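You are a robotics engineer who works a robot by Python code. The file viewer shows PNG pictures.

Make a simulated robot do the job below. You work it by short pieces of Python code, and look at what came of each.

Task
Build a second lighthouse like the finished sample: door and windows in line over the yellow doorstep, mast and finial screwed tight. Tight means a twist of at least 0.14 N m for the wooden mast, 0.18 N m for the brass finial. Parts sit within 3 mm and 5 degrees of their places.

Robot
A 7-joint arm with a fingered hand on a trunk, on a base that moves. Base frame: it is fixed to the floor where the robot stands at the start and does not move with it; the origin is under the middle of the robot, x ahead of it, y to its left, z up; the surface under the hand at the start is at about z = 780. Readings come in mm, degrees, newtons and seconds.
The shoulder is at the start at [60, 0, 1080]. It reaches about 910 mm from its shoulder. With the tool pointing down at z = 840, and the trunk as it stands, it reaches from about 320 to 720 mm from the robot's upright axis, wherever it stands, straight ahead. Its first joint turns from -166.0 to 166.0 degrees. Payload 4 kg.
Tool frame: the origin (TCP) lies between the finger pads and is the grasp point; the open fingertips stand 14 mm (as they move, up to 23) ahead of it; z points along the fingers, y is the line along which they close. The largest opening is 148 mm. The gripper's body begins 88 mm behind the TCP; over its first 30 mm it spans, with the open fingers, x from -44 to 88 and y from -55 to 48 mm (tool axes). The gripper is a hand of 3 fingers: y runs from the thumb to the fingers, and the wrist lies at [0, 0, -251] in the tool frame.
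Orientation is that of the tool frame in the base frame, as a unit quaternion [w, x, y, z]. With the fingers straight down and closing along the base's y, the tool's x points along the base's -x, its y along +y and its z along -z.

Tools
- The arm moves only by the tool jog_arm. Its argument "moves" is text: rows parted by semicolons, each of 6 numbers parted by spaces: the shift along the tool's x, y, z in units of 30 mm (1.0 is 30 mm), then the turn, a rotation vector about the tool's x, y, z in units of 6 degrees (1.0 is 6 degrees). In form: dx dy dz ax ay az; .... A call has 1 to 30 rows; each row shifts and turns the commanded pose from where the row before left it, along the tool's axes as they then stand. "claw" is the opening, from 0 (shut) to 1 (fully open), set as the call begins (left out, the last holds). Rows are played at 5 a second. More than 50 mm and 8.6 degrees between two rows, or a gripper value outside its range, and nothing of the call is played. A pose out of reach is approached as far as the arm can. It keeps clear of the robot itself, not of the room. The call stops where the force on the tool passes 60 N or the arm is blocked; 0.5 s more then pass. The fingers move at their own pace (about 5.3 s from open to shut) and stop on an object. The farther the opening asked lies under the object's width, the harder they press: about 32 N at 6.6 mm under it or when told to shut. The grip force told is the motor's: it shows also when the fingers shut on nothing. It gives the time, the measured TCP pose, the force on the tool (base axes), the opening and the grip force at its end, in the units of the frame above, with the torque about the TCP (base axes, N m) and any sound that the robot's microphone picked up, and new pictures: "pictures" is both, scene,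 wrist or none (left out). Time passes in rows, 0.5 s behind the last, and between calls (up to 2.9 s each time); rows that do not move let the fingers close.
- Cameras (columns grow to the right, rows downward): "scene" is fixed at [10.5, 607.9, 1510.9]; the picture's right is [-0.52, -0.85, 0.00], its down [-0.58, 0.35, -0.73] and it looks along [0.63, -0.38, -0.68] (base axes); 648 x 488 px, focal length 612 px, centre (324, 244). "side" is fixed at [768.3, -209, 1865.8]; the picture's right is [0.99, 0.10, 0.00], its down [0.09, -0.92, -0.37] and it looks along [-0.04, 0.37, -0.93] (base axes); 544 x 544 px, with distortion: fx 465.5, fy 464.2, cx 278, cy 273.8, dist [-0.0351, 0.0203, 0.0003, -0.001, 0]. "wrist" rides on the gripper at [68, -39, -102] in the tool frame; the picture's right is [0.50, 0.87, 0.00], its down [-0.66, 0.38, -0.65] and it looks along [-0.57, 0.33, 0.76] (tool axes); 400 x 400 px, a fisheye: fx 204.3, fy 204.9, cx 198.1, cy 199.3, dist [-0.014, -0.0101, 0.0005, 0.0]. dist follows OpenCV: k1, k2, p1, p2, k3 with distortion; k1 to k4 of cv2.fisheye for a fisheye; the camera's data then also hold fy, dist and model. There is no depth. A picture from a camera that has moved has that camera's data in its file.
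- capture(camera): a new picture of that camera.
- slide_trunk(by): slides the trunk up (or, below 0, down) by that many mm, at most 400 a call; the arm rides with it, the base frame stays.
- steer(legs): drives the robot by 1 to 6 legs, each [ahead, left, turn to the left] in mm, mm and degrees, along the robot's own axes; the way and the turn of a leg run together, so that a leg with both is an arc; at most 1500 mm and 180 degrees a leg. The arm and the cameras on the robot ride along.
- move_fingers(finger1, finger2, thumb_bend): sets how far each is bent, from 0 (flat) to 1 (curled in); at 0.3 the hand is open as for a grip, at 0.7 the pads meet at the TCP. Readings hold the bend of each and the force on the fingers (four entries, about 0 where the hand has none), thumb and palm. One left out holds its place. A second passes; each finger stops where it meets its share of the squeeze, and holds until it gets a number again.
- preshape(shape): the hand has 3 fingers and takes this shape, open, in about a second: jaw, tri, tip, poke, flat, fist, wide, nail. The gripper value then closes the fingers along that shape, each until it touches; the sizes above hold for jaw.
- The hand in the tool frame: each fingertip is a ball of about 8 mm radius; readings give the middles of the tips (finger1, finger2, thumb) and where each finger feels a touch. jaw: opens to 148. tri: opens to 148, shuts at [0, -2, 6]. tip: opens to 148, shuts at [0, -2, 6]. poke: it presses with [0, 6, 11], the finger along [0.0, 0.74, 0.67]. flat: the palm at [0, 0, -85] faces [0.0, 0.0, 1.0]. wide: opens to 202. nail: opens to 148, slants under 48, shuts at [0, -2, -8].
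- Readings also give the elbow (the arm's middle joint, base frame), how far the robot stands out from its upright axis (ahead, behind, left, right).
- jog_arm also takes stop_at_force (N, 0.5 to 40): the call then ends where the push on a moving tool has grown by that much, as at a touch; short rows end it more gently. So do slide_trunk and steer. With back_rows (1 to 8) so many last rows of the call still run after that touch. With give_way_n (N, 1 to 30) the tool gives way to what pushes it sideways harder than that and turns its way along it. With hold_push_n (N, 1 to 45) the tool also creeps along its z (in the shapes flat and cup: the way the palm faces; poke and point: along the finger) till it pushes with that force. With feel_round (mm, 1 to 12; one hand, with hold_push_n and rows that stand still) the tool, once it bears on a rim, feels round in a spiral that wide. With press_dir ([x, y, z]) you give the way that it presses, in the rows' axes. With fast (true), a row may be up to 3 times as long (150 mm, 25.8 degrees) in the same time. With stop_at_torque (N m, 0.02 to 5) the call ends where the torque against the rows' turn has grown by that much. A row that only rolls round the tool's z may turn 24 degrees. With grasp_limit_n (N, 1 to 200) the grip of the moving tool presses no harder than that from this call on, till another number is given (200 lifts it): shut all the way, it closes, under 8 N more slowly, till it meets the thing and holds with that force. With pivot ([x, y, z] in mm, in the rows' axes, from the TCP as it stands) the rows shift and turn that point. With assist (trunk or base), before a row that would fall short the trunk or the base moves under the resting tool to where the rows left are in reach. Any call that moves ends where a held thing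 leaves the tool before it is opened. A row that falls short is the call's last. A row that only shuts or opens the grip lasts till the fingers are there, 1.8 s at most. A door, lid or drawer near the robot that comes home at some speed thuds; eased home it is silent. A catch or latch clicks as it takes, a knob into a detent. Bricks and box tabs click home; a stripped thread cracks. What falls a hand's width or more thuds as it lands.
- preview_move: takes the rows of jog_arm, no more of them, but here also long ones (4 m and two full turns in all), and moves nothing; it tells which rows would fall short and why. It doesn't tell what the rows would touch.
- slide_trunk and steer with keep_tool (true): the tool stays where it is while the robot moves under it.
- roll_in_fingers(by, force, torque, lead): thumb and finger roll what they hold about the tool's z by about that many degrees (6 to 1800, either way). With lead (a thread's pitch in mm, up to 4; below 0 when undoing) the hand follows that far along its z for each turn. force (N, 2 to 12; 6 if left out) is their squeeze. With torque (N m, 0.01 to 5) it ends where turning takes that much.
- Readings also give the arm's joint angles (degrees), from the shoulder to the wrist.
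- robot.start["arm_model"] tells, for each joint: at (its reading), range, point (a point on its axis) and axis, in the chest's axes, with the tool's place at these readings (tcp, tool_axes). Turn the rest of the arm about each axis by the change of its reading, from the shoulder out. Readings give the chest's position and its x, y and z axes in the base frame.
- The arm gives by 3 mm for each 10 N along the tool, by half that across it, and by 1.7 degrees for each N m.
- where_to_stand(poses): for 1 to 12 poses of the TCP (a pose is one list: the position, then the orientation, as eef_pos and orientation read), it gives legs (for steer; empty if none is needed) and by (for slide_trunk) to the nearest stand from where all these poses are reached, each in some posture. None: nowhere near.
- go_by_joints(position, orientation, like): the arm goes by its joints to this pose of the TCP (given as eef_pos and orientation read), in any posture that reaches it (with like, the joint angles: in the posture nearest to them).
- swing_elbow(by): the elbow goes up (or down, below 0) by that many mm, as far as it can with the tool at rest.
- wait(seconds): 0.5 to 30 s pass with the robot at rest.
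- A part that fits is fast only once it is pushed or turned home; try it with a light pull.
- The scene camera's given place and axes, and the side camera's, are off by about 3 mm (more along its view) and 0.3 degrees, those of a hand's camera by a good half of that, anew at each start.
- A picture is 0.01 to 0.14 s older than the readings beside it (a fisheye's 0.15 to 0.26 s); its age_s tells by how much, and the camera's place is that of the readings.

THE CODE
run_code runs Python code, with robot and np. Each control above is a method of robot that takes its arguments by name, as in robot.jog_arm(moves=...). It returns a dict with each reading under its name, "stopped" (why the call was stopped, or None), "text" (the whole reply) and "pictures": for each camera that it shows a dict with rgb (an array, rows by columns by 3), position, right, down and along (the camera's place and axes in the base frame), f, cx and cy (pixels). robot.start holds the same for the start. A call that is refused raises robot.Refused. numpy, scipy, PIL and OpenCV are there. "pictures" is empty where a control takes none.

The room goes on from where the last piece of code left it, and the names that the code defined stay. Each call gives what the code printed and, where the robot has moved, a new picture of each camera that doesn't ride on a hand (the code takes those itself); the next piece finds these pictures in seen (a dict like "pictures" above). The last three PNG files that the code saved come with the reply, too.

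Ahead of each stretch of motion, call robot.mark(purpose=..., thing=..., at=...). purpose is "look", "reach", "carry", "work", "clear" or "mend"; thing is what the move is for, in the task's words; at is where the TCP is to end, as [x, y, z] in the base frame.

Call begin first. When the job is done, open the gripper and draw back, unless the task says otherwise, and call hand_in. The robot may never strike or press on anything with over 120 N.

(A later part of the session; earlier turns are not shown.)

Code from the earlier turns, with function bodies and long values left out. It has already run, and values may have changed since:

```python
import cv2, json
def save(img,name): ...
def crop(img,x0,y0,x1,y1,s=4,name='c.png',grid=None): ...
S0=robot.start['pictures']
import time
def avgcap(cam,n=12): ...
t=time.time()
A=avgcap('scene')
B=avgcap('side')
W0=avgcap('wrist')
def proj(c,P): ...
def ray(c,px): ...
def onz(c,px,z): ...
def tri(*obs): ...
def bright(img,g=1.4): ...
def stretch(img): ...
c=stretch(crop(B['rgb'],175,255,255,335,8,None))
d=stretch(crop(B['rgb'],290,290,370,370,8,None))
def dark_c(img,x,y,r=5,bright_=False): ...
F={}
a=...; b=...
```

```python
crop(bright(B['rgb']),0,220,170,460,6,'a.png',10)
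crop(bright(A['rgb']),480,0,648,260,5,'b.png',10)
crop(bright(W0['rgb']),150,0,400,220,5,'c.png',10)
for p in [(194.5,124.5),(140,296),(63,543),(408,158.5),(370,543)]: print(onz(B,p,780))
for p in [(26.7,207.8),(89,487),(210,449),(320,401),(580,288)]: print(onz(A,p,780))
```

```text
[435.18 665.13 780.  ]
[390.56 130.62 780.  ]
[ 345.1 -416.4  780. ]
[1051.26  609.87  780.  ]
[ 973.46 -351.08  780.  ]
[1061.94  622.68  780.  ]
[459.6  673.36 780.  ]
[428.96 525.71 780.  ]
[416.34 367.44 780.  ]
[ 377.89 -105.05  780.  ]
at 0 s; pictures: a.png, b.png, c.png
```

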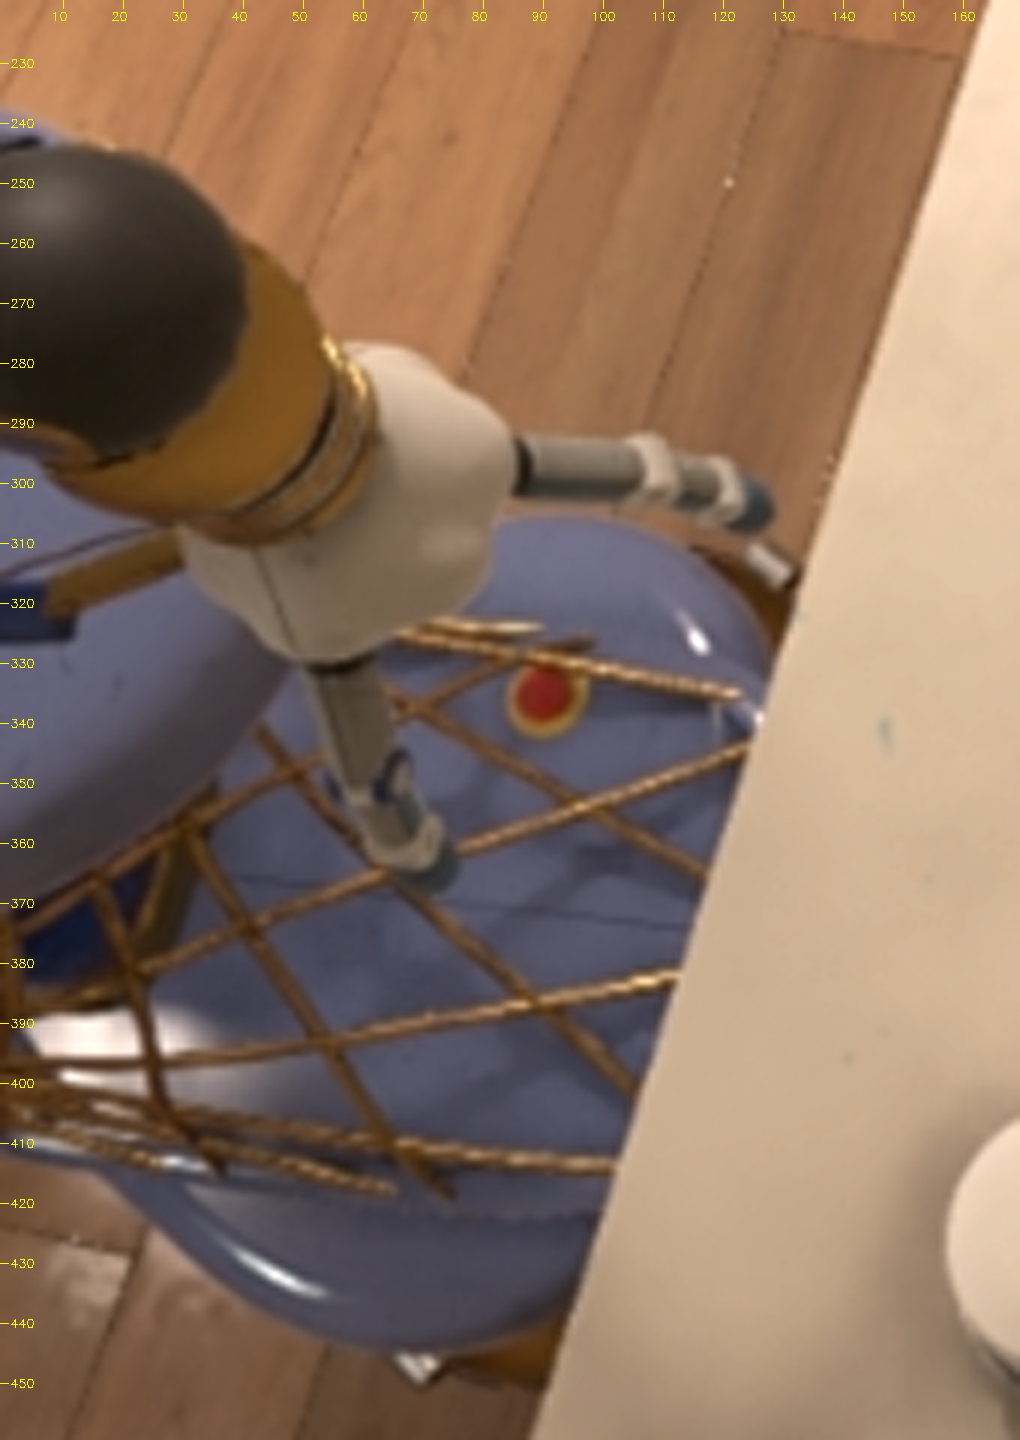

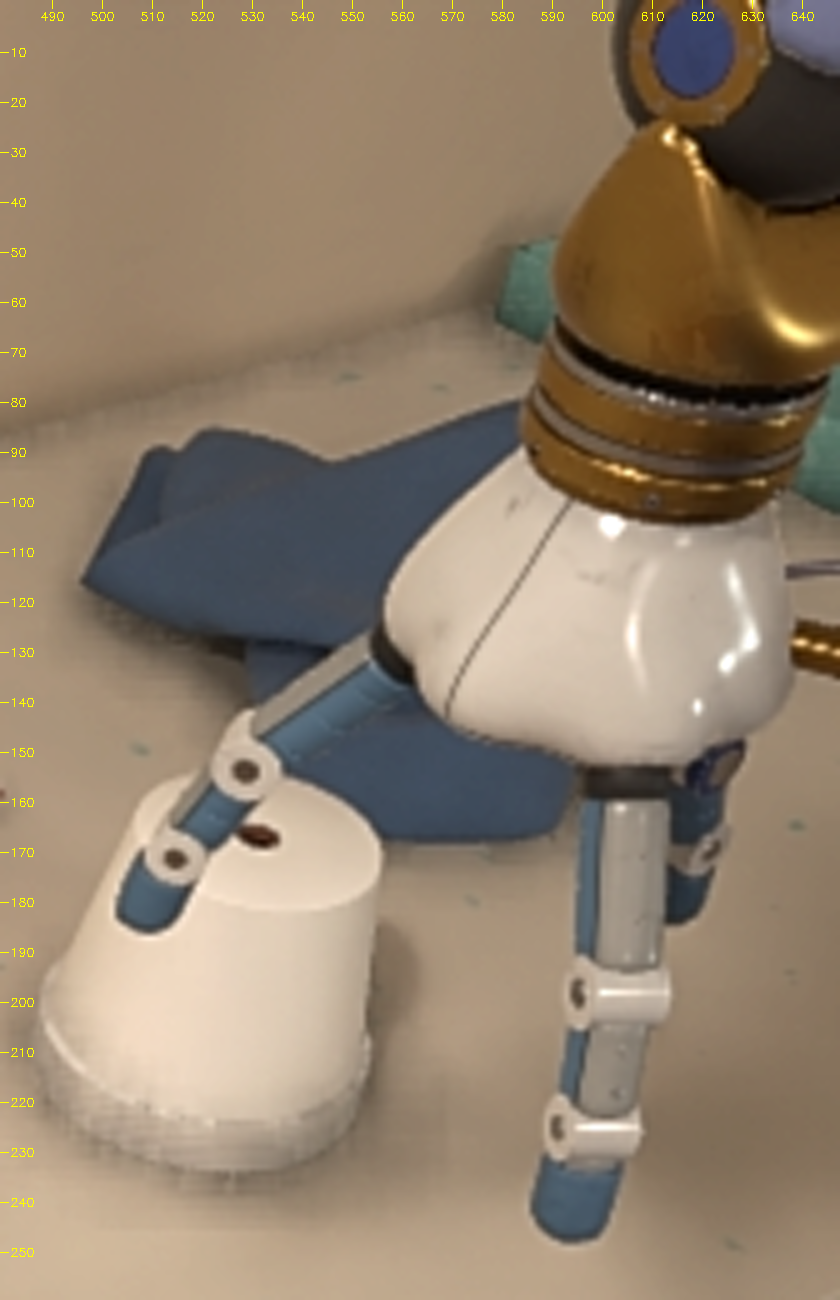

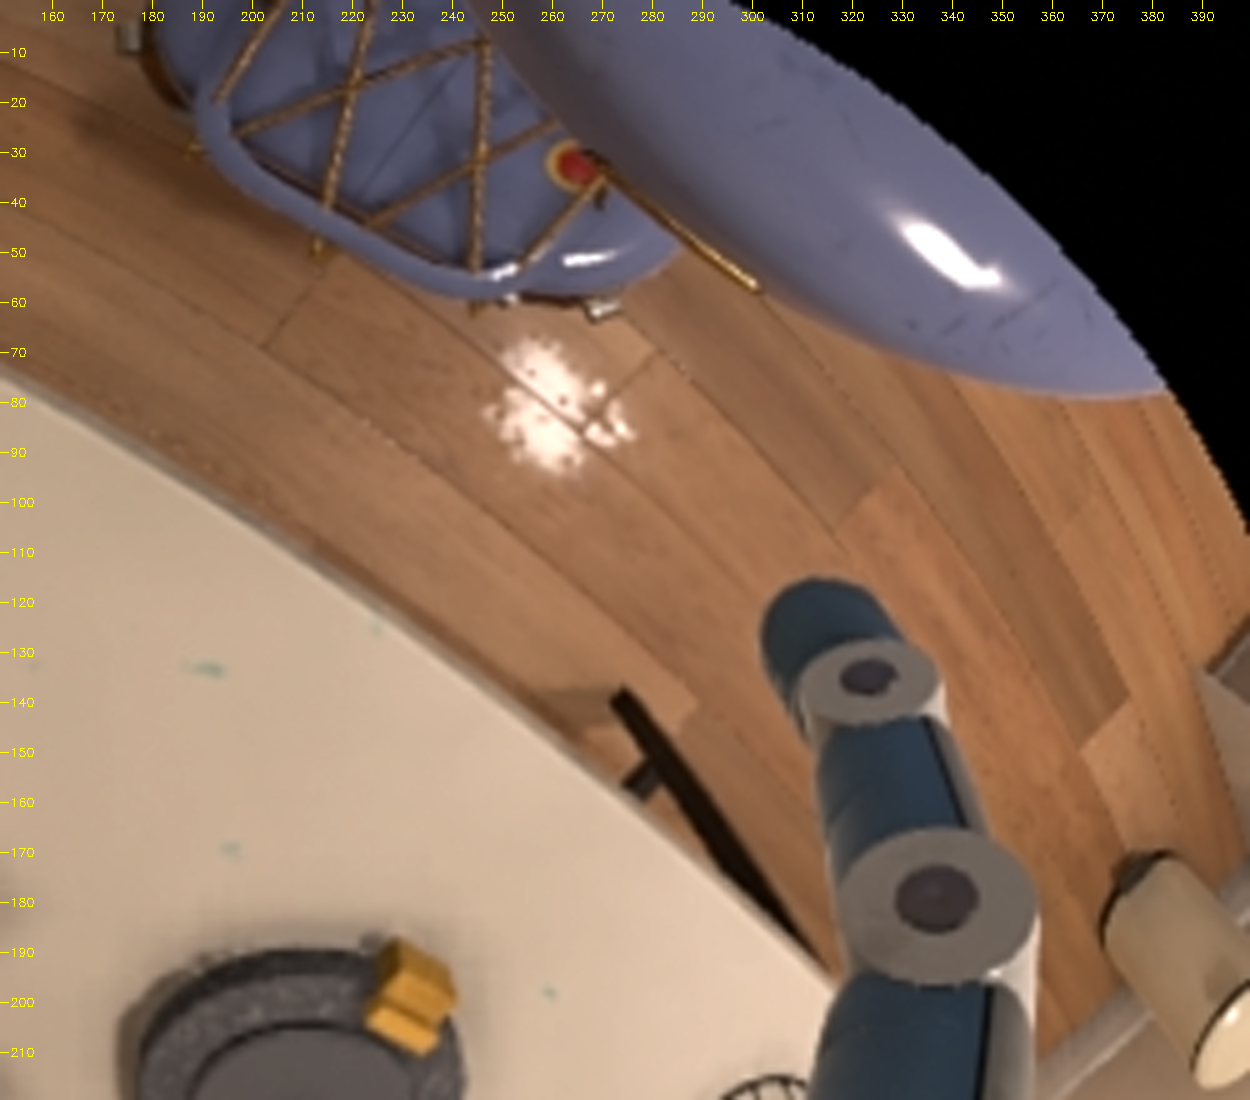

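```python
from scipy.spatial.transform import Rotation as Rot, Slerp
from scipy.optimize import least_squares
from scipy import ndimage
def q2R(q): return Rot.from_quat([q[1],q[2],q[3],q[0]]).as_matrix()
def R2q(R):
    q=Rot.from_matrix(R).as_quat(); return [float(q[3]),float(q[0]),float(q[1]),float(q[2])]
def corr(c,v):
    M=np.stack([c['right'],c['down'],c['along']],1)
    U,_,Vt=np.linalg.svd(M);M=U@Vt
    M2=M@Rot.from_rotvec(np.radians(v[3:6])).as_matrix()
    d=dict(c);d['position']=c['position']+M@v[:3];d['right'],d['down'],d['along']=M2.T
    return d
def samp(img,P):
    return np.stack([ndimage.map_coordinates(img[...,k],[P[...,1],P[...,0]],order=3,mode='nearest') for k in range(3)],-1)
def edge_search(img,P,N,w=2.5):
    s=np.arange(-w,w+1e-6,0.1)
    Q=P[:,None,:]+s[None,:,None]*N[:,None,:]
    f=img.astype(float)
    g=np.linalg.norm(samp(f,Q+0.5*N[:,None,:])-samp(f,Q-0.5*N[:,None,:]),axis=-1)
    i=g.argmax(1);ok=(i>0)&(i<len(s)-1)
    return P+s[i][:,None]*N,g.max(1)*ok
def fit_arc(img,c,r,a0,span=75,fixr=None):
    c=np.array(c,float)
    for it in range(4):
        a=np.radians(a0+np.linspace(-span,span,25));N=np.stack([np.cos(a),np.sin(a)],1)
        E,g=edge_search(img,c+r*N,N,2.0);E=E[g>3]
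        s=least_squares(lambda v:np.r_[np.linalg.norm(E-v[:2],axis=1)-v[2],(v[2]-fixr)*10 if fixr else 0],np.r_[c,r],loss='soft_l1',f_scale=.3)
        c,r=s.x[:2],s.x[2]
    return c,r
st=robot.start
R0=q2R(st['orientation']);p0=np.array(st['eef_pos'])
tips=[p0+R0@np.array(t) for t in st['fingertips']]
TO=[]
for nm,c,i,g,a in [('scene',A,0,(593.8,240),100),('scene',A,1,(509.3,180),110),('side',B,1,(123.5,303),25),('side',B,2,(71,363),45),('wrist',W0,0,(314.5,127.5),-115),('wrist',W0,1,(198,253),-90),('wrist',W0,2,(81,127),-65)]:
    rr=8*c['f']/np.linalg.norm(tips[i]-c['position'])
    cc,r=fit_arc(c['rgb'],g,rr,a,85)
    print(nm,i,cc,round(r,2),round(rr,2),proj(c,tips[i])[0]);TO.append((nm,c,i,cc))
for nm,c,g,r in [('A',A,(221.5,345.5),6),('A',A,(369,324),4),('A',A,(492.5,294.3),5),('A',A,(446,281.5),4),('A',A,(450,207),3),('B',B,(185,264.5),3),('B',B,(147,341.5),4),('B',B,(176.3,326),3),('B',B,(228.5,387.8),3),('W',W0,(259.5,198),3),('W',W0,(190.3,133.4),6),('W',W0,(195.7,169.2),4),('W',W0,(136.2,226.8),4),('W',W0,(175,294.2),3)]:
    print(nm,g,dark_c(c['rgb'][...,:1],*g,r))
print('foot',onz(W0,(274,138),20),onz(W0,(312,190),20),onz(W0,(282,152),20))
print('estop',tri((W0,(264.5,33)),(B,(89.7,335.3))))
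```

```text
scene 0 [593.8 240. ] 6.0 6.0 [602.23 240.67]
scene 1 [509.25 179.74] 6.67 5.59 [518.36 180.51]
side 1 [124.3  304.49] 4.19 3.93 [123.9 305.9]
side 2 [ 70.76 363.44] 5.29 3.92 [ 71.25 365.05]
wrist 0 [314.58 128.  ] 13.18 12.01 [311.42 125.38]
wrist 1 [197.94 253.93] 9.63 8.49 [198.26 249.83]
wrist 2 [ 81.67 127.74] 13.23 12.06 [ 84.34 124.26]
A (221.5, 345.5) [221.82 346.25]
A (369, 324) [368.58 324.03]
A (492.5, 294.3) [492.95 294.94]
A (446, 281.5) [446.4 281.6]
A (450, 207) [450.14 207.13]
B (185, 264.5) [185.15 264.71]
B (147, 341.5) [147.1  341.55]
B (176.3, 326) [176.36 326.2 ]
B (228.5, 387.8) [228.77 388.08]
W (259.5, 198) [259.42 198.07]
W (190.3, 133.4) [191.34 133.44]
W (195.7, 169.2) [195.76 169.39]
W (136.2, 226.8) [136.46 226.98]
W (175, 294.2) [175.42 294.49]
foot [478.32 584.06  20.  ] [ 611.26 1141.     20.  ] [521.15 694.42  20.  ]
estop (array([ 85.79, 114.92, 313.11]), [array([0.68, 0.56]), array([-0.29,  0.93])])
at 0 s; pictures: none, as the robot has not moved
```

```python
OBS=[]  # (camname, camdict, pointname, px, sigma, viewid)
F['sp1']=(np.array([221.8,346.2]),dark_c(B['rgb'][...,:1],227.5,195.7,4));F['sp3']=(np.array([450.14,207.13]),np.array([228.77,388.08]))
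F['sp4']=(np.array([446.4,281.6]),np.array([176.36,326.2]));F['sp5']=(np.array([368.58,324.03]),np.array([185.15,264.71]));F['sp6']=(np.array([492.95,294.94]),np.array([147.1,341.55]))
for k,(a,b) in F.items():
    s=0.6 if k in('stud','nut','sampletip','corner','board1','board2','board3','sp2','sp1') else 0.25
    OBS.append(('scene',A,k,a,s,None));OBS.append(('side',B,k,b,s,None))
for k,p,s in [('roof',(136.46,226.98),.35),('saucer',(145.3,262.3),.5),('pink',(175.42,294.49),.35),('stud',(210.3,227.8),.7),('board1',(242.5,237.8),.7),('board2',(277.2,255.8),.7),('sp1',(290.8,242),.6),('sp2',(286.2,261.7),.7),('sp4',(195.76,169.39),.3),('sp5',(259.42,198.07),.3),('sp6',(191.34,133.44),.4)]:
    OBS.append(('wrist',W0,k,np.array(p),s,'w0'))
KN=[(nm,c,tips[i]-1.8*R0[:,2],cc,1.0) for nm,c,i,cc in TO if nm!='wrist']
def BA(verbose=True):
    global CC,PT,VC
    names=sorted({o[2] for o in OBS});views=sorted({o[5] for o in OBS if o[5]})
    X0=[]
    for n in names:
        ob=[(o[1],o[3]) for o in OBS if o[2]==n]
        X0.append(tri(*ob)[0] if len(ob)>1 else onz(*ob[0],780))
    ci={'scene':0,'side':1,'wrist':2};nv=len(views)
    def unpack(x): return x[:18].reshape(3,6),x[18],x[19:19+6*nv].reshape(-1,6),x[19+6*nv:].reshape(-1,3)
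    def res(x,show=False):
        cc,tz,vc,P=unpack(x);r=[];cache={}
        for cn,c,n,px,s,v in OBS:
            if id(c) not in cache: cache[id(c)]=corr(c,cc[ci[cn]]+(vc[views.index(v)] if v else 0))
            e=proj(cache[id(c)],P[names.index(n)])[0]-px;r+=list(e/s)
            if show and np.abs(e/s).max()>2: print('  big',cn,v,n,e)
        for cn,c,Pk,px,s in KN:
            e=proj(corr(c,cc[ci[cn]]),Pk)[0]-px;r+=list(e/s)
            if show and np.abs(e/s).max()>1.5: print('  tip',cn,e)
        r+=list(cc[0]/[3,3,5,.3,.3,.3])+list(cc[1]/[3,3,5,.3,.3,.3])+list(cc[2]/[1.8,1.8,3,.18,.18,.18])
        r+=list((vc/[.6,.6,.6,.07,.07,.07]).ravel())
        r+=[(P[i][2]-tz)/0.2 for i,n in enumerate(names) if n.startswith('sp') or n=='corner']+[(tz-780)/2]
        return np.array(r)
    s=least_squares(res,np.r_[np.zeros(18),780,np.zeros(6*nv),np.ravel(X0)],loss='soft_l1',f_scale=2)
    cc,tz,vc,P=unpack(s.x);CC={k:cc[i] for k,i in ci.items()};PT=dict(zip(names,P));VC=dict(zip(views,vc))
    if verbose:
        res(s.x,True);print(CC,'table',tz,'cost',s.cost)
        for n in names: print(n,PT[n])
BA()
Ac=corr(A,CC['scene']);Bc=corr(B,CC['side']);W0c=corr(W0,CC['wrist']+VC['w0'])
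```

```text
{'scene': array([2.45, 0.1 , 1.34, 0.03, 0.61, 0.01]), 'side': array([ 0.77, -0.  , -1.01, -0.12, -0.01, -0.07]), 'wrist': array([ 0.48, -0.82, -2.03, -0.05,  0.08,  0.08])} table 780.9801680123168 cost 7.617199899307812
bead [945.03 455.78 807.04]
board1 [616.23 273.55 788.52]
board2 [637.93 439.86 788.27]
board3 [840.4  414.22 790.72]
corner [1051.44  606.91  780.98]
nut [1020.89  559.6   810.49]
pink [911.6  218.02 852.71]
roof [691.1    7.69 807.08]
sampletip [ 750.07  341.1  1159.38]
saucer [864.35  86.46 791.52]
sp1 [567.18 432.59 780.97]
sp2 [656.96 512.3  780.99]
sp3 [641.68 -71.43 780.99]
sp4 [495.51  60.86 780.97]
sp5 [488.12 222.26 780.97]
sp6 [433.06  16.13 781.  ]
stud [586.52 149.81 824.97]
teal [520.3  550.16 868.13]
white [ 563.51 -167.75  886.44]
at 0 s; pictures: none, as the robot has not moved
```

```python
def circ(x,y,z,r,a0=0,a1=360,n=73):
    a=np.radians(np.linspace(a0,a1,n));return np.stack([x+r*np.cos(a),y+r*np.sin(a),np.full(n,float(z))],1)
def overlay(c,curves,ctr,half,size=480,g=1.4,dots=True):
    p=proj(c,ctr)[0];x0=int(p[0]-half);y0=int(p[1]-half);s=size/(2*half)
    M=np.array([[s,0,(0.5-x0)*s-0.5],[0,s,(0.5-y0)*s-0.5]])
    im=cv2.warpAffine(bright(c['rgb'],g),M,(size,size),flags=cv2.INTER_CUBIC)
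    cols=[(255,0,0),(0,255,0),(0,128,255),(255,0,255),(0,255,255),(255,255,0)]
    for i,C in enumerate(curves):
        q=(proj(c,C)-[x0,y0]+0.5)*s-0.5
        for u in q:
            if np.abs(u).max()<5000: cv2.circle(im,(int(round(u[0]*16)),int(round(u[1]*16))),12,cols[i%6],-1,cv2.LINE_AA,4)
    return im
TZ=781
def az(c,x,y): return np.degrees(np.arctan2(c['position'][1]-y,c['position'][0]-x))
def fit_rev(xy,rings,arcs,fixz={},w=2.0,its=4,same=[]):
    # rings: [(z,r)], arcs: (cam,ring,a0,a1) angles relative to the direction toward the camera
    v=np.r_[xy,np.ravel(rings)].astype(float);v0=v.copy()
    for it in range(its):
        D=[]
        for c,i,a0,a1 in arcs:
            b=az(c,*v[:2]);n=int((a1-a0)/6)+2
            P=proj(c,circ(*v[:2],v[2+2*i],v[3+2*i],b+a0,b+a1,n));T=proj(c,circ(*v[:2],v[2+2*i],v[3+2*i],b+a0+.1,b+a1+.1,n))-P
            N=np.stack([T[:,1],-T[:,0]],1);N/=np.linalg.norm(N,axis=1)[:,None]
            E,g=edge_search(c['rgb'],P,N,w if it<2 else min(w,1.2));D.append((c,i,b+a0,b+a1,n,N,E,g>3))
        def res(v):
            r=[(((proj(c,circ(*v[:2],v[2+2*i],v[3+2*i],a0,a1,n))-E)*N).sum(1))[ok] for c,i,a0,a1,n,N,E,ok in D]
            return np.concatenate(r+[[(v[2+2*i]-z)*20 for i,z in fixz.items()],[(v[3+2*i]-v[3+2*j])*20 for i,j in same],(v-v0)*0.02])
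        s=least_squares(res,v,loss='soft_l1',f_scale=.2);v=s.x
    return v[:2],v[2:].reshape(-1,2),np.sqrt(np.mean(s.fun**2))
print(onz(Ac,(267.5,368),TZ+1.5),onz(Bc,(199.5,205.5),TZ+1.5),onz(Bc,(356,227.5),TZ),onz(Ac,(455.3,235.5),TZ))
M={'white':((563.5,-167.7),[(886.4,8),(886.4,43),(801,58),(TZ,58)]),
'teal':((520.3,550.2),[(868,8),(868,34),(797,48),(TZ,48)]),
'pink':((911.6,218),[(852.7,8),(852.7,27),(795,40),(TZ,40)]),
'base':((586.5,149.8),[(825,3),(807,49),(801,74),(TZ,74)]),
'saucer':((864.3,86.5),[(791.5,8),(791.5,18),(798,49),(TZ,38)]),
'roof':((691.1,7.7),[(807,7),(793,28),(786,28),(TZ,18)]),
'rail':((497,412),[(782.5,34),(806,34)]),
'glass':((909,370),[(TZ,22),(823,22)]),
'bead':((945,455.8),[(807,7.5),(794,15),(TZ,9)]),
'finial':((574,-21),[(TZ,12),(797,12),(820,0.5)])}
def sheet(names,halves,cams,name,size=420):
    rows=[]
    for j,c in enumerate(cams):
        rows.append(np.hstack([overlay(c,[circ(*M[n][0],z,r,n=37) for z,r in M[n][1]],[*M[n][0],np.mean([max(z for z,r in M[n][1]),min(z for z,r in M[n][1])])],h*c['f']/np.linalg.norm(c['position']-[*M[n][0],M[n][1][0][0]]),size) for n,h in zip(names,halves)]))
    save(np.vstack(rows),name)
sheet(['white','teal','pink'],[95,85,70],[Ac,Bc],'a.png',480)
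sheet(['base','saucer','roof'],[90,60,40],[Ac,Bc],'b.png',480)
sheet(['rail','glass','bead','finial'],[48,42,28,28],[Ac,Bc],'c.png',380)
```

```text
[495.82 393.76 782.5 ] [496.15 394.96 782.5 ] [914.45 372.99 781.  ] [575.12 -26.99 781.  ]
at 0 s; pictures: a.png, b.png, c.png
```

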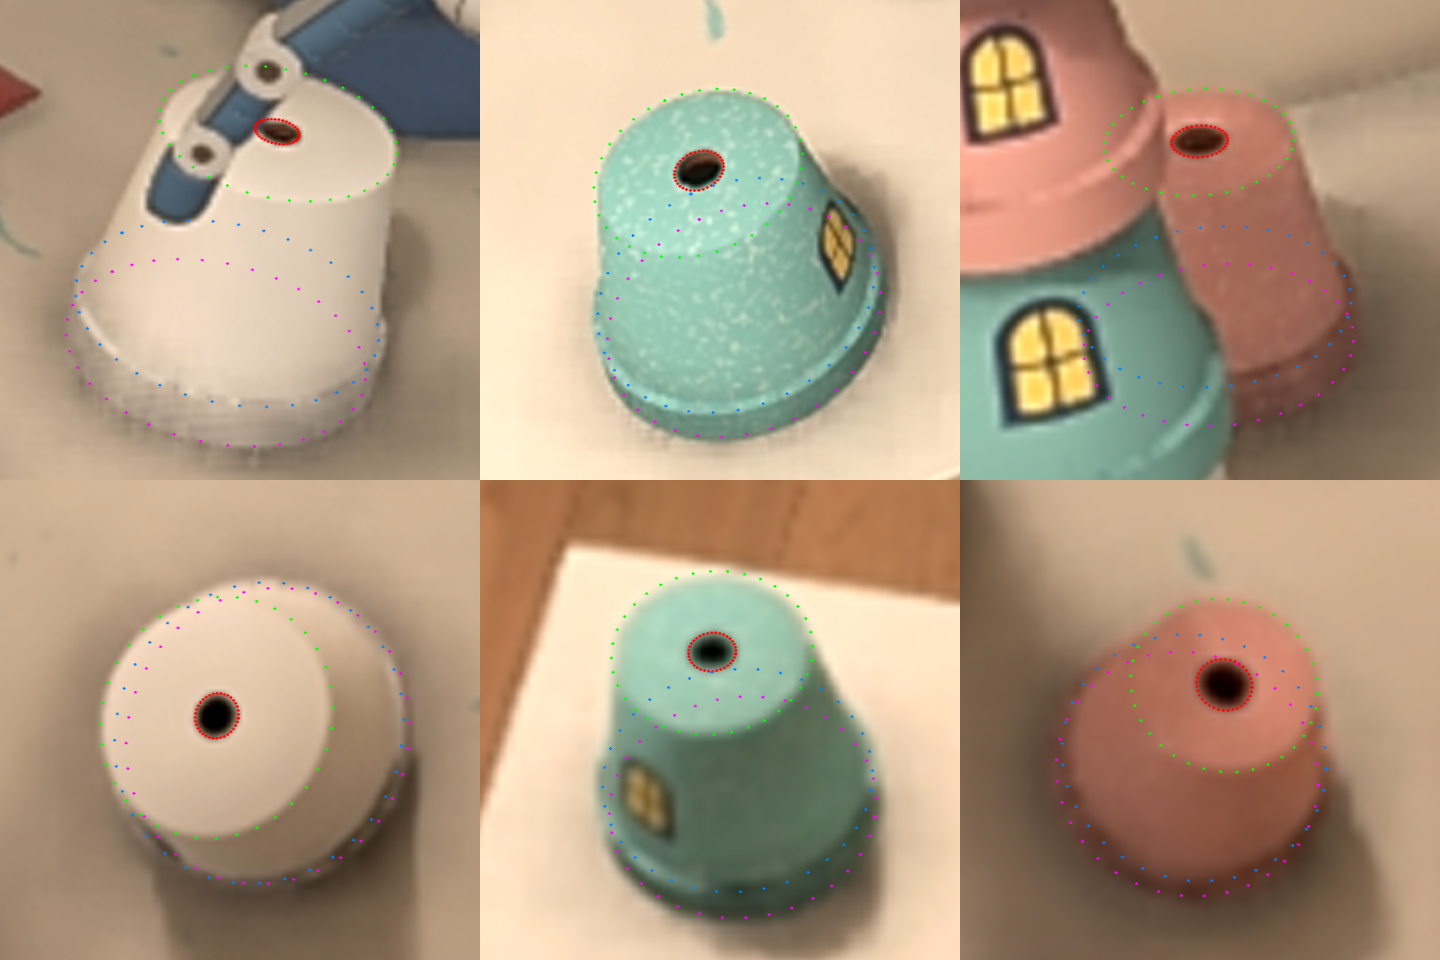

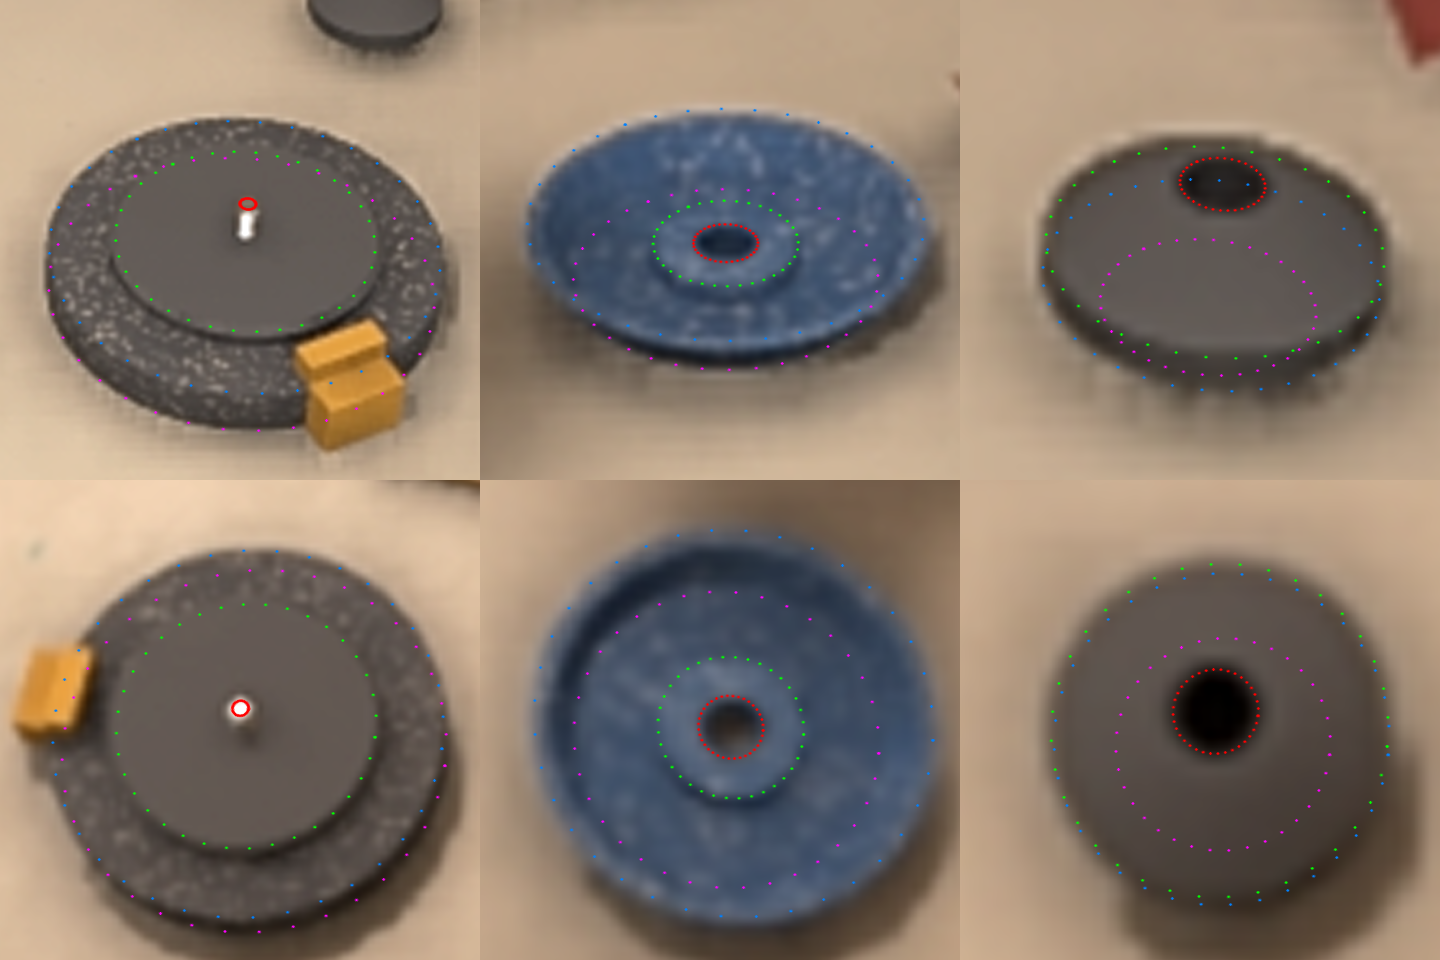

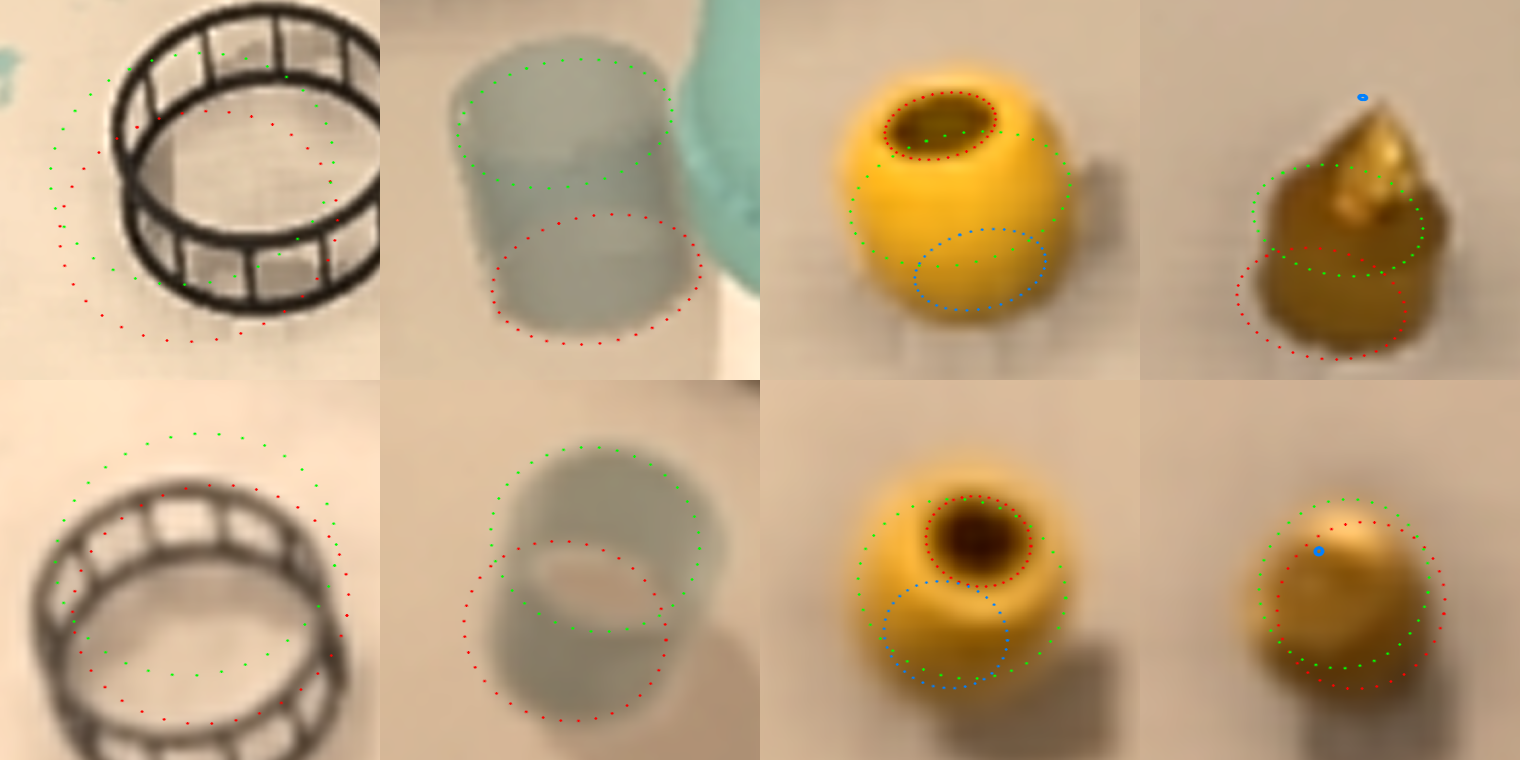

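```python
M['rail']=((496,394.3),[(782.5,34.5),(805,34.5)])
M['glass']=((914.5,372),[(TZ,21.5),(823,22.5)])
M['finial']=((573.7,-24.7),[(TZ,12),(796,12.5),(818,0.5)])
M['bead']=((945,455.8),[(807,7.5),(797,15.5),(TZ,10.5),(807,10.5)])
sheet(['rail','glass','bead','finial'],[48,42,28,28],[Ac,Bc],'c.png',380)
SX=(750,341.1)
sr=[(789,74),(809,74),(809,58),(829,58),(893,48),(909,48),(965,40),(979,40),(1037,27),(1054,49),(1066,34.5),(1083,28),(1090,28),(1105,12),(1121,12),(1143,.5)]
sr=[(789,74),(809,74),(809,58),(829,58),(904,48),(920,48),(980,40),(994,40),(1052,27),(1069,49),(1081,34.5),(1099,28),(1106,28),(1121,12),(1137,12),(1159,.5)]
save(np.hstack([overlay(Ac,[circ(*SX,z,r,az(Ac,*SX)-100,az(Ac,*SX)+100,30) for z,r in sr],[*SX,980],130,1100)[:,250:850],overlay(Bc,[circ(*SX,z,r,az(Bc,*SX)-100,az(Bc,*SX)+100,30) for z,r in sr],[*SX,980],70,1100)[:,250:850]]),'a.png')
# mast
for z in (809,810.5,812):
    print(z,[onz(Ac,p,z) for p in [(84.5,309.5),(82.2,299),(66.9,250),(53,199.5)]],[onz(Bc,p,z) for p in [(320,152.9),(360,159),(396.3,164.6),(403,165.6)]])
def cyl(P0,P1,r,c,n=30):
    P=np.linspace(P0,P1,n);d=(P1-P0)/np.linalg.norm(P1-P0);N=np.cross(P-c['position'],d);N/=np.linalg.norm(N,axis=1)[:,None]
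    return P+r*N,P-r*N
def fit_cyl(P0,P1,r,cams,w=2,free=None):
    d=(P1-P0)/np.linalg.norm(P1-P0);u=np.cross(d,[0,0,1] if abs(d[2])<.9 else [0,1,0]);u/=np.linalg.norm(u);vv=np.cross(d,u)
    get=lambda v:(P0+v[0]*u+v[1]*vv,P1+v[2]*u+v[3]*vv)
    v=np.r_[0,0,0,0,[r]*len(cams)].astype(float)
    for it in range(3):
        D=[];a,b=get(v)
        for j,(c,t0,t1) in enumerate(cams):
            L=cyl(a+(b-a)*t0,a+(b-a)*t1,v[4+j],c)
            for k in (0,1):
                P=proj(c,L[k]);N=P-proj(c,L[1-k]);N/=np.linalg.norm(N,axis=1)[:,None]
                f=c['rgb'].astype(float)
                E,g=edge_search(f,P,N,w if it==0 else 1.3);D.append((j,k,N,E,g>3))
        def res(v):
            a,b=get(v)
            return np.concatenate([((proj(cams[j][0],cyl(a+(b-a)*cams[j][1],a+(b-a)*cams[j][2],v[4+j],cams[j][0])[k])-E)*N).sum(1)[ok] for j,k,N,E,ok in D]+[v[:4]*0.01])
        s=least_squares(res,v,loss='soft_l1',f_scale=.2);v=s.x
    return (*get(v),v[4:],np.sqrt(np.mean(s.fun**2)))
m0,m1,rr,e=fit_cyl(onz(Ac,(82.2,299),810),onz(Ac,(53,199.5),810),6,[(Ac,.2,.75),(Bc,.22,.8)])
print(m0,m1,rr,e)
save(np.hstack([overlay(c,list(cyl(m0,m1,6,c)),(m0+m1)/2,70,760) for c in (Ac,Bc)]),'b.png')
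```

```text
809 [array([716.58, 586.68, 809.  ]), array([739.67, 583.69, 809.  ]), array([862.52, 574.71, 809.  ]), array([1011.38,  560.81,  809.  ])] [array([803.37, 577.99, 809.  ]), array([913.28, 569.58, 809.  ]), array([1012.21,  561.98,  809.  ]), array([1030.4 ,  560.71,  809.  ])]
810.5 [array([715.07, 586.72, 810.5 ]), array([738.11, 583.73, 810.5 ]), array([860.69, 574.78, 810.5 ]), array([1009.24,  560.9 ,  810.5 ])] [array([803.32, 576.87, 810.5 ]), array([913.08, 568.48, 810.5 ]), array([1011.87,  560.89,  810.5 ]), array([1030.03,  559.62,  810.5 ])]
812 [array([713.56, 586.76, 812.  ]), array([736.55, 583.78, 812.  ]), array([858.87, 574.84, 812.  ]), array([1007.1,  561. ,  812. ])] [array([803.28, 575.76, 812.  ]), array([912.87, 567.38, 812.  ]), array([1011.52,  559.8 ,  812.  ]), array([1029.66,  558.53,  812.  ])]
[738.73 584.87 813.5 ] [1009.94  560.77  810.69] [6.84 4.31] 0.28187141138345917
at 0 s; pictures: c.png, a.png, b.png
```

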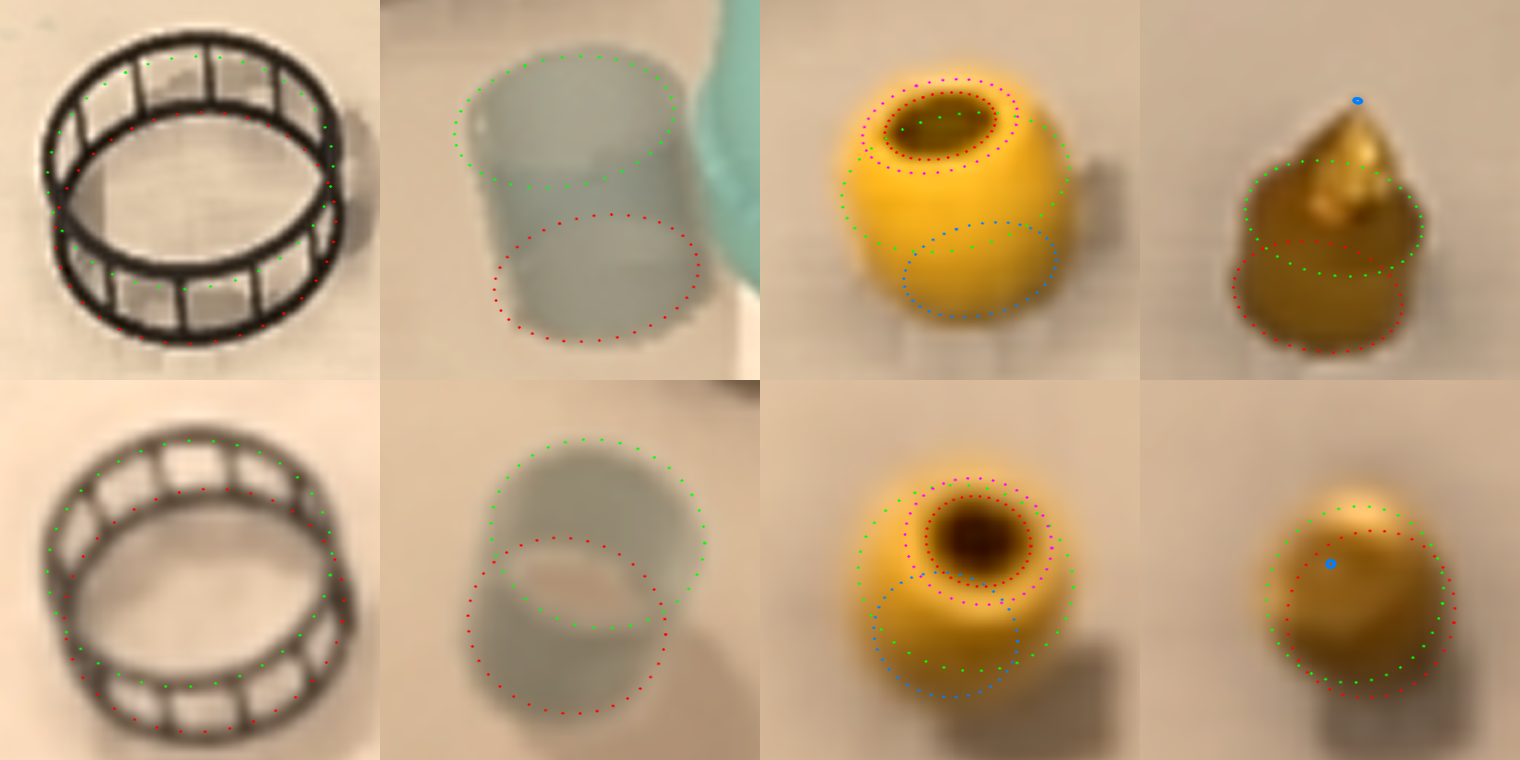

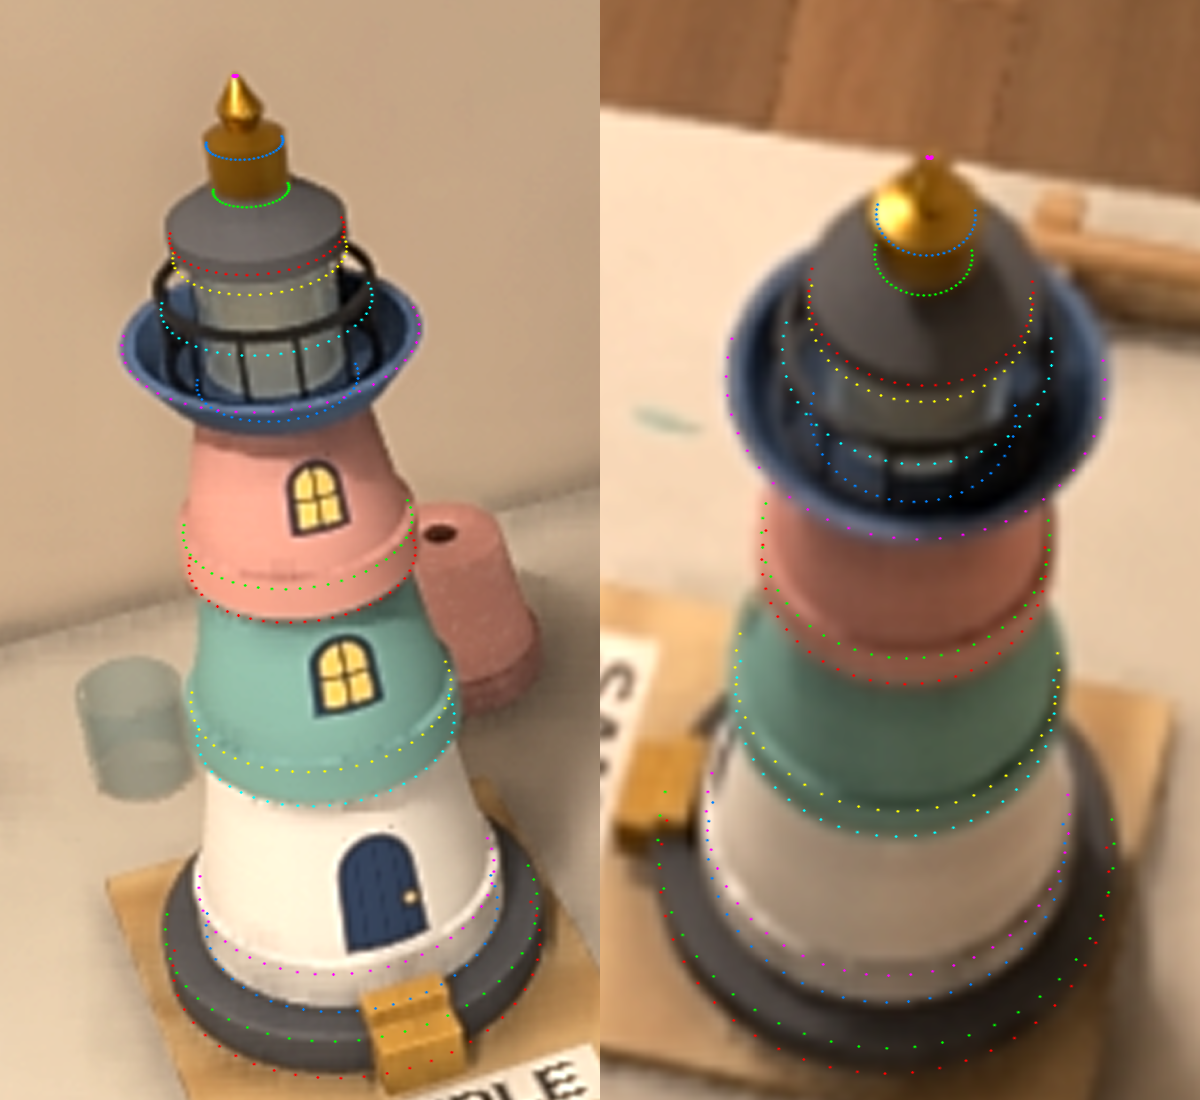

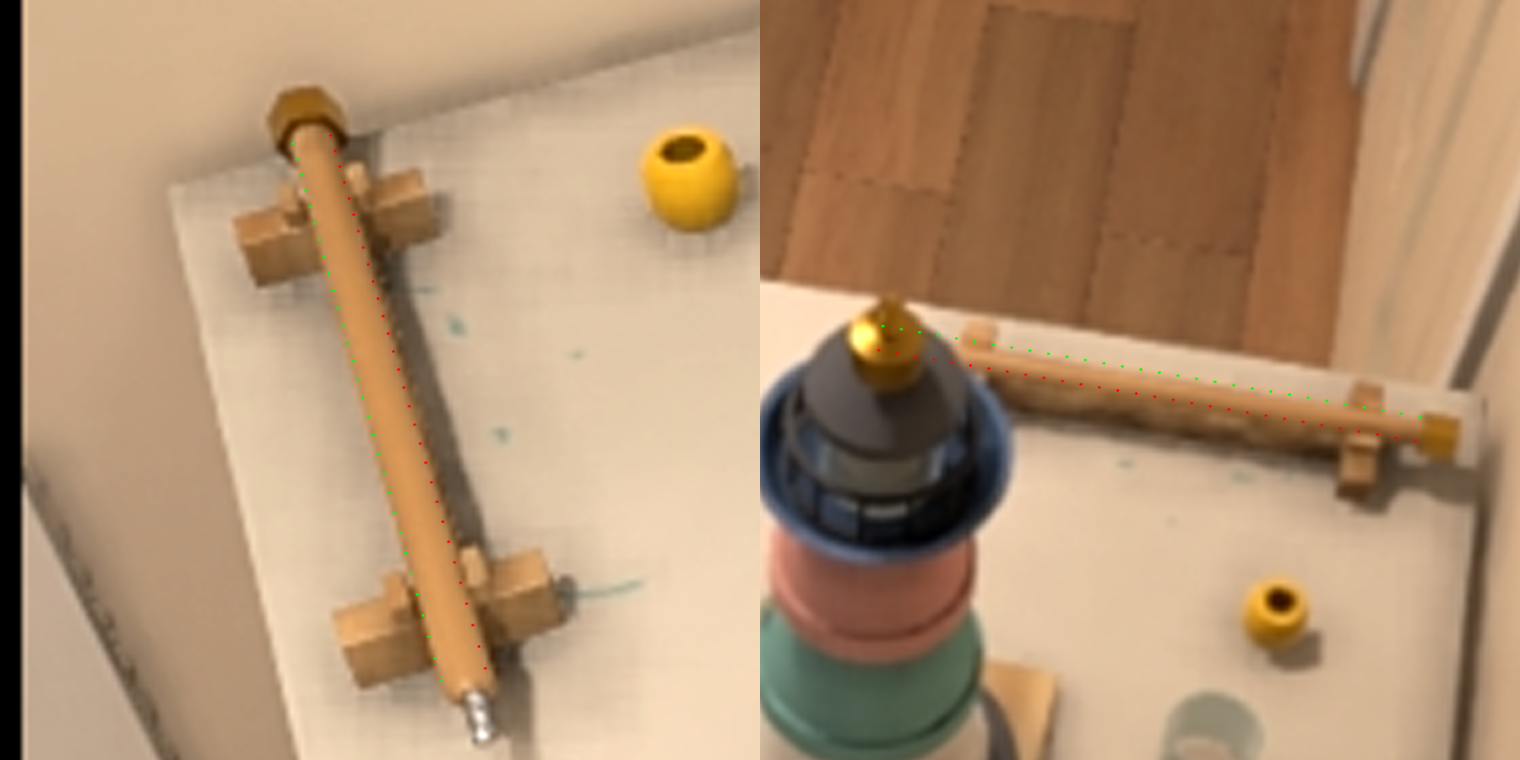

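```python
def onplane(c,px,P,n):
    d=ray(c,px);n=np.array(n,float);return c['position']+d*((np.array(P)-c['position'])@n)/(d@n)
for px in [(188.5,30),(213.5,49),(244.5,61.5),(301,57),(196.5,26.5),(223,44),(246,8),(254,52),(270,35),(193,19)]:
    print(px,[onz(W0c,px,z)[:2] for z in (300,400,500,600,700,800)])
for px in [(123,335),(101,414),(75,419),(65,418),(98,326),(89,324)]:
    print('side',px,[onz(Bc,px,z)[:2] for z in (300,400,500,600,700,800)])
# chest blob by visual hull of three views
def poly_in(poly,q):
    from matplotlib.path import Path
    return Path(poly).contains_points(q)
for px in [(570,410),(580,370),(610,345),(647,334),(580,470)]:
    print('blob',px,[onz(Ac,px,z)[:2] for z in (800,850,900,950,1000)])
for px in [(245,2),(270,32),(300,57),(340,75),(382,77)]:
    print('blobw',px,[onz(W0c,px,z)[:2] for z in (800,850,900,950,1000)])
for px in [(48,330),(35,345),(0,369)]:
    print('blobs',px,[onz(Bc,px,z)[:2] for z in (800,850,900,950,1000)])
# finger2 joints
u=R0@np.array([-.866,.5,0]);n=R0@np.array([.5,.866,0])
for px in [(528.5,153.5),(514.5,171.3)]:
    P=onplane(Ac,px,p0+9*n,n)-p0;print('joint',P@u,P@R0[:,2])
P=onplane(Ac,(558,130),p0,n)-p0;print('root',P@u,P@R0[:,2])
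u=R0@np.array([0,-1,0]);n=R0@np.array([1,0,0])
for px in [(73,135),(61.5,179)]:
    P=onplane(W0c,px,p0+9*n,n)-p0;print('joint',P@u,P@R0[:,2])
print('leg',onz(W0c,(274,138),0),onplane(W0c,(312,190),(490,0,0),(1,0,0)),onplane(Ac,(155,486),(485,0,0),(1,0,0)))
print('bin',onz(Bc,(190,70),0),'cabinet',onz(Bc,(118,93),0),onz(Bc,(0,75),0),'wall',onz(Bc,(380,150),0),onz(Bc,(388,55),0))
```

```text
(188.5, 30) [array([ 232.22, -125.71]), array([ 241.14, -115.79]), array([ 250.06, -105.87]), array([258.97, -95.96]), array([267.89, -86.04]), array([276.81, -76.12])]
(213.5, 49) [array([255.12,  -5.94]), array([261.26, -10.59]), array([267.39, -15.24]), array([273.52, -19.89]), array([279.65, -24.54]), array([285.79, -29.19])]
(244.5, 61.5) [array([232.72, 119.36]), array([241.57,  99.47]), array([250.43,  79.58]), array([259.29,  59.69]), array([268.15,  39.81]), array([277.01,  19.92])]
(301, 57) [array([ 59.15, 293.68]), array([ 89.11, 252.59]), array([119.08, 211.5 ]), array([149.05, 170.41]), array([179.02, 129.32]), array([208.99,  88.23])]
(196.5, 26.5) [array([ 204.91, -107.71]), array([217.15, -99.99]), array([229.39, -92.26]), array([241.63, -84.53]), array([253.87, -76.8 ]), array([266.11, -69.07])]
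(223, 44) [array([217.74,  12.98]), array([228.42,   6.03]), array([239.1 ,  -0.92]), array([249.78,  -7.87]), array([260.46, -14.82]), array([271.14, -21.77])]
(246, 8) [array([29.08,  1.02]), array([62.7 , -4.47]), array([96.33, -9.97]), array([129.95, -15.47]), array([163.58, -20.96]), array([197.2 , -26.46])]
(254, 52) [array([176.1 , 127.56]), array([191.84, 106.67]), array([207.59,  85.79]), array([223.33,  64.9 ]), array([239.07,  44.01]), array([254.82,  23.13])]
(270, 35) [array([ 71.87, 137.6 ]), array([100.29, 115.5 ]), array([128.71,  93.39]), array([157.13,  71.28]), array([185.55,  49.17]), array([213.97,  27.06])]
(193, 19) [array([ 182.65, -135.23]), array([ 197.6 , -124.15]), array([ 212.54, -113.08]), array([ 227.49, -102.  ]), array([242.44, -90.93]), array([257.39, -79.85])]
side (123, 335) [array([196.39, 130.09]), array([232.95, 108.43]), array([269.5 ,  86.77]), array([306.06,  65.1 ]), array([342.61,  43.44]), array([379.17,  21.78])]
side (101, 414) [array([ 183.78, -136.64]), array([ 221.14, -141.27]), array([ 258.5 , -145.91]), array([ 295.86, -150.55]), array([ 333.22, -155.19]), array([ 370.58, -159.82])]
side (75, 419) [array([ 103.27, -161.21]), array([ 145.77, -164.28]), array([ 188.27, -167.35]), array([ 230.77, -170.41]), array([ 273.27, -173.48]), array([ 315.76, -176.55])]
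side (65, 418) [array([  69.98, -161.7 ]), array([ 114.61, -164.74]), array([ 159.23, -167.78]), array([ 203.85, -170.82]), array([ 248.48, -173.85]), array([ 293.1 , -176.89])]
side (98, 326) [array([102.15, 152.41]), array([144.72, 129.32]), array([187.29, 106.24]), array([229.86,  83.15]), array([272.43,  60.06]), array([315.  ,  36.98])]
side (89, 324) [array([ 68.95, 156.14]), array([113.63, 132.81]), array([158.32, 109.49]), array([203.01,  86.17]), array([247.7 ,  62.84]), array([292.39,  39.52])]
blob (570, 410) [array([215.07,  88.41]), array([200.63, 124.82]), array([186.19, 161.23]), array([171.74, 197.63]), array([157.3 , 234.04])]
blob (580, 370) [array([252.17,  26.55]), array([235.12,  67.31]), array([218.06, 108.08]), array([201.  , 148.84]), array([183.95, 189.61])]
blob (610, 345) [array([259.5 , -45.56]), array([241.93,   0.28]), array([224.36,  46.13]), array([206.79,  91.97]), array([189.21, 137.81])]
blob (647, 334) [array([ 244.41, -109.31]), array([227.9 , -58.97]), array([211.39,  -8.64]), array([194.88,  41.69]), array([178.37,  92.03])]
blob (580, 470) [array([150.4 , 143.22]), array([140.52, 175.77]), array([130.63, 208.32]), array([120.74, 240.87]), array([110.85, 273.41])]
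blobw (245, 2) [array([188.43, -33.28]), array([206.61, -34.97]), array([224.78, -36.66]), array([242.95, -38.35]), array([261.13, -40.04])]
blobw (270, 32) [array([209.51,  24.25]), array([224.41,  13.64]), array([239.32,   3.02]), array([254.22,  -7.6 ]), array([269.12, -18.22])]
blobw (300, 57) [array([210.3 ,  86.87]), array([225.08,  66.54]), array([239.86,  46.2 ]), array([254.64,  25.87]), array([269.42,   5.53])]
blobw (340, 75) [array([175.6, 167.1]), array([195.76, 134.31]), array([215.93, 101.53]), array([236.09,  68.74]), array([256.26,  35.96])]
blobw (382, 77) [array([ 83.91, 252.98]), array([118.31, 206.87]), array([152.7 , 160.76]), array([187.09, 114.64]), array([221.49,  68.53])]
blobs (48, 330) [array([198.8 ,  14.77]), array([225.53,   4.27]), array([252.26,  -6.23]), array([279.  , -16.74]), array([305.73, -27.24])]
blobs (35, 345) [array([178.52, -23.8 ]), array([206.2 , -32.49]), array([233.89, -41.19]), array([261.57, -49.88]), array([289.25, -58.57])]
blobs (0, 369) [array([114.21, -87.25]), array([144.91, -92.97]), array([175.6 , -98.69]), array([ 206.3 , -104.41]), array([ 236.99, -110.13])]
joint 66.72954414185098 -48.583375937274695
joint 77.84208891621633 -16.72237603449844
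root 41.325562793025 -86.31630329660652
joint 77.31337285345957 -19.55983513549154
joint 65.487459357489 -50.32799023114012
leg [479.61 599.     0.  ] [490.   677.02 454.97] [485.   590.87 652.66]
bin [ 111.18 1638.74    0.  ] cabinet [-231.56 1447.65    0.  ] [-884.35 1507.96    0.  ] wall [1118.57 1228.52    0.  ] [1150.44 1856.68   -0.  ]
at 0 s; pictures: none, as the robot has not moved
```

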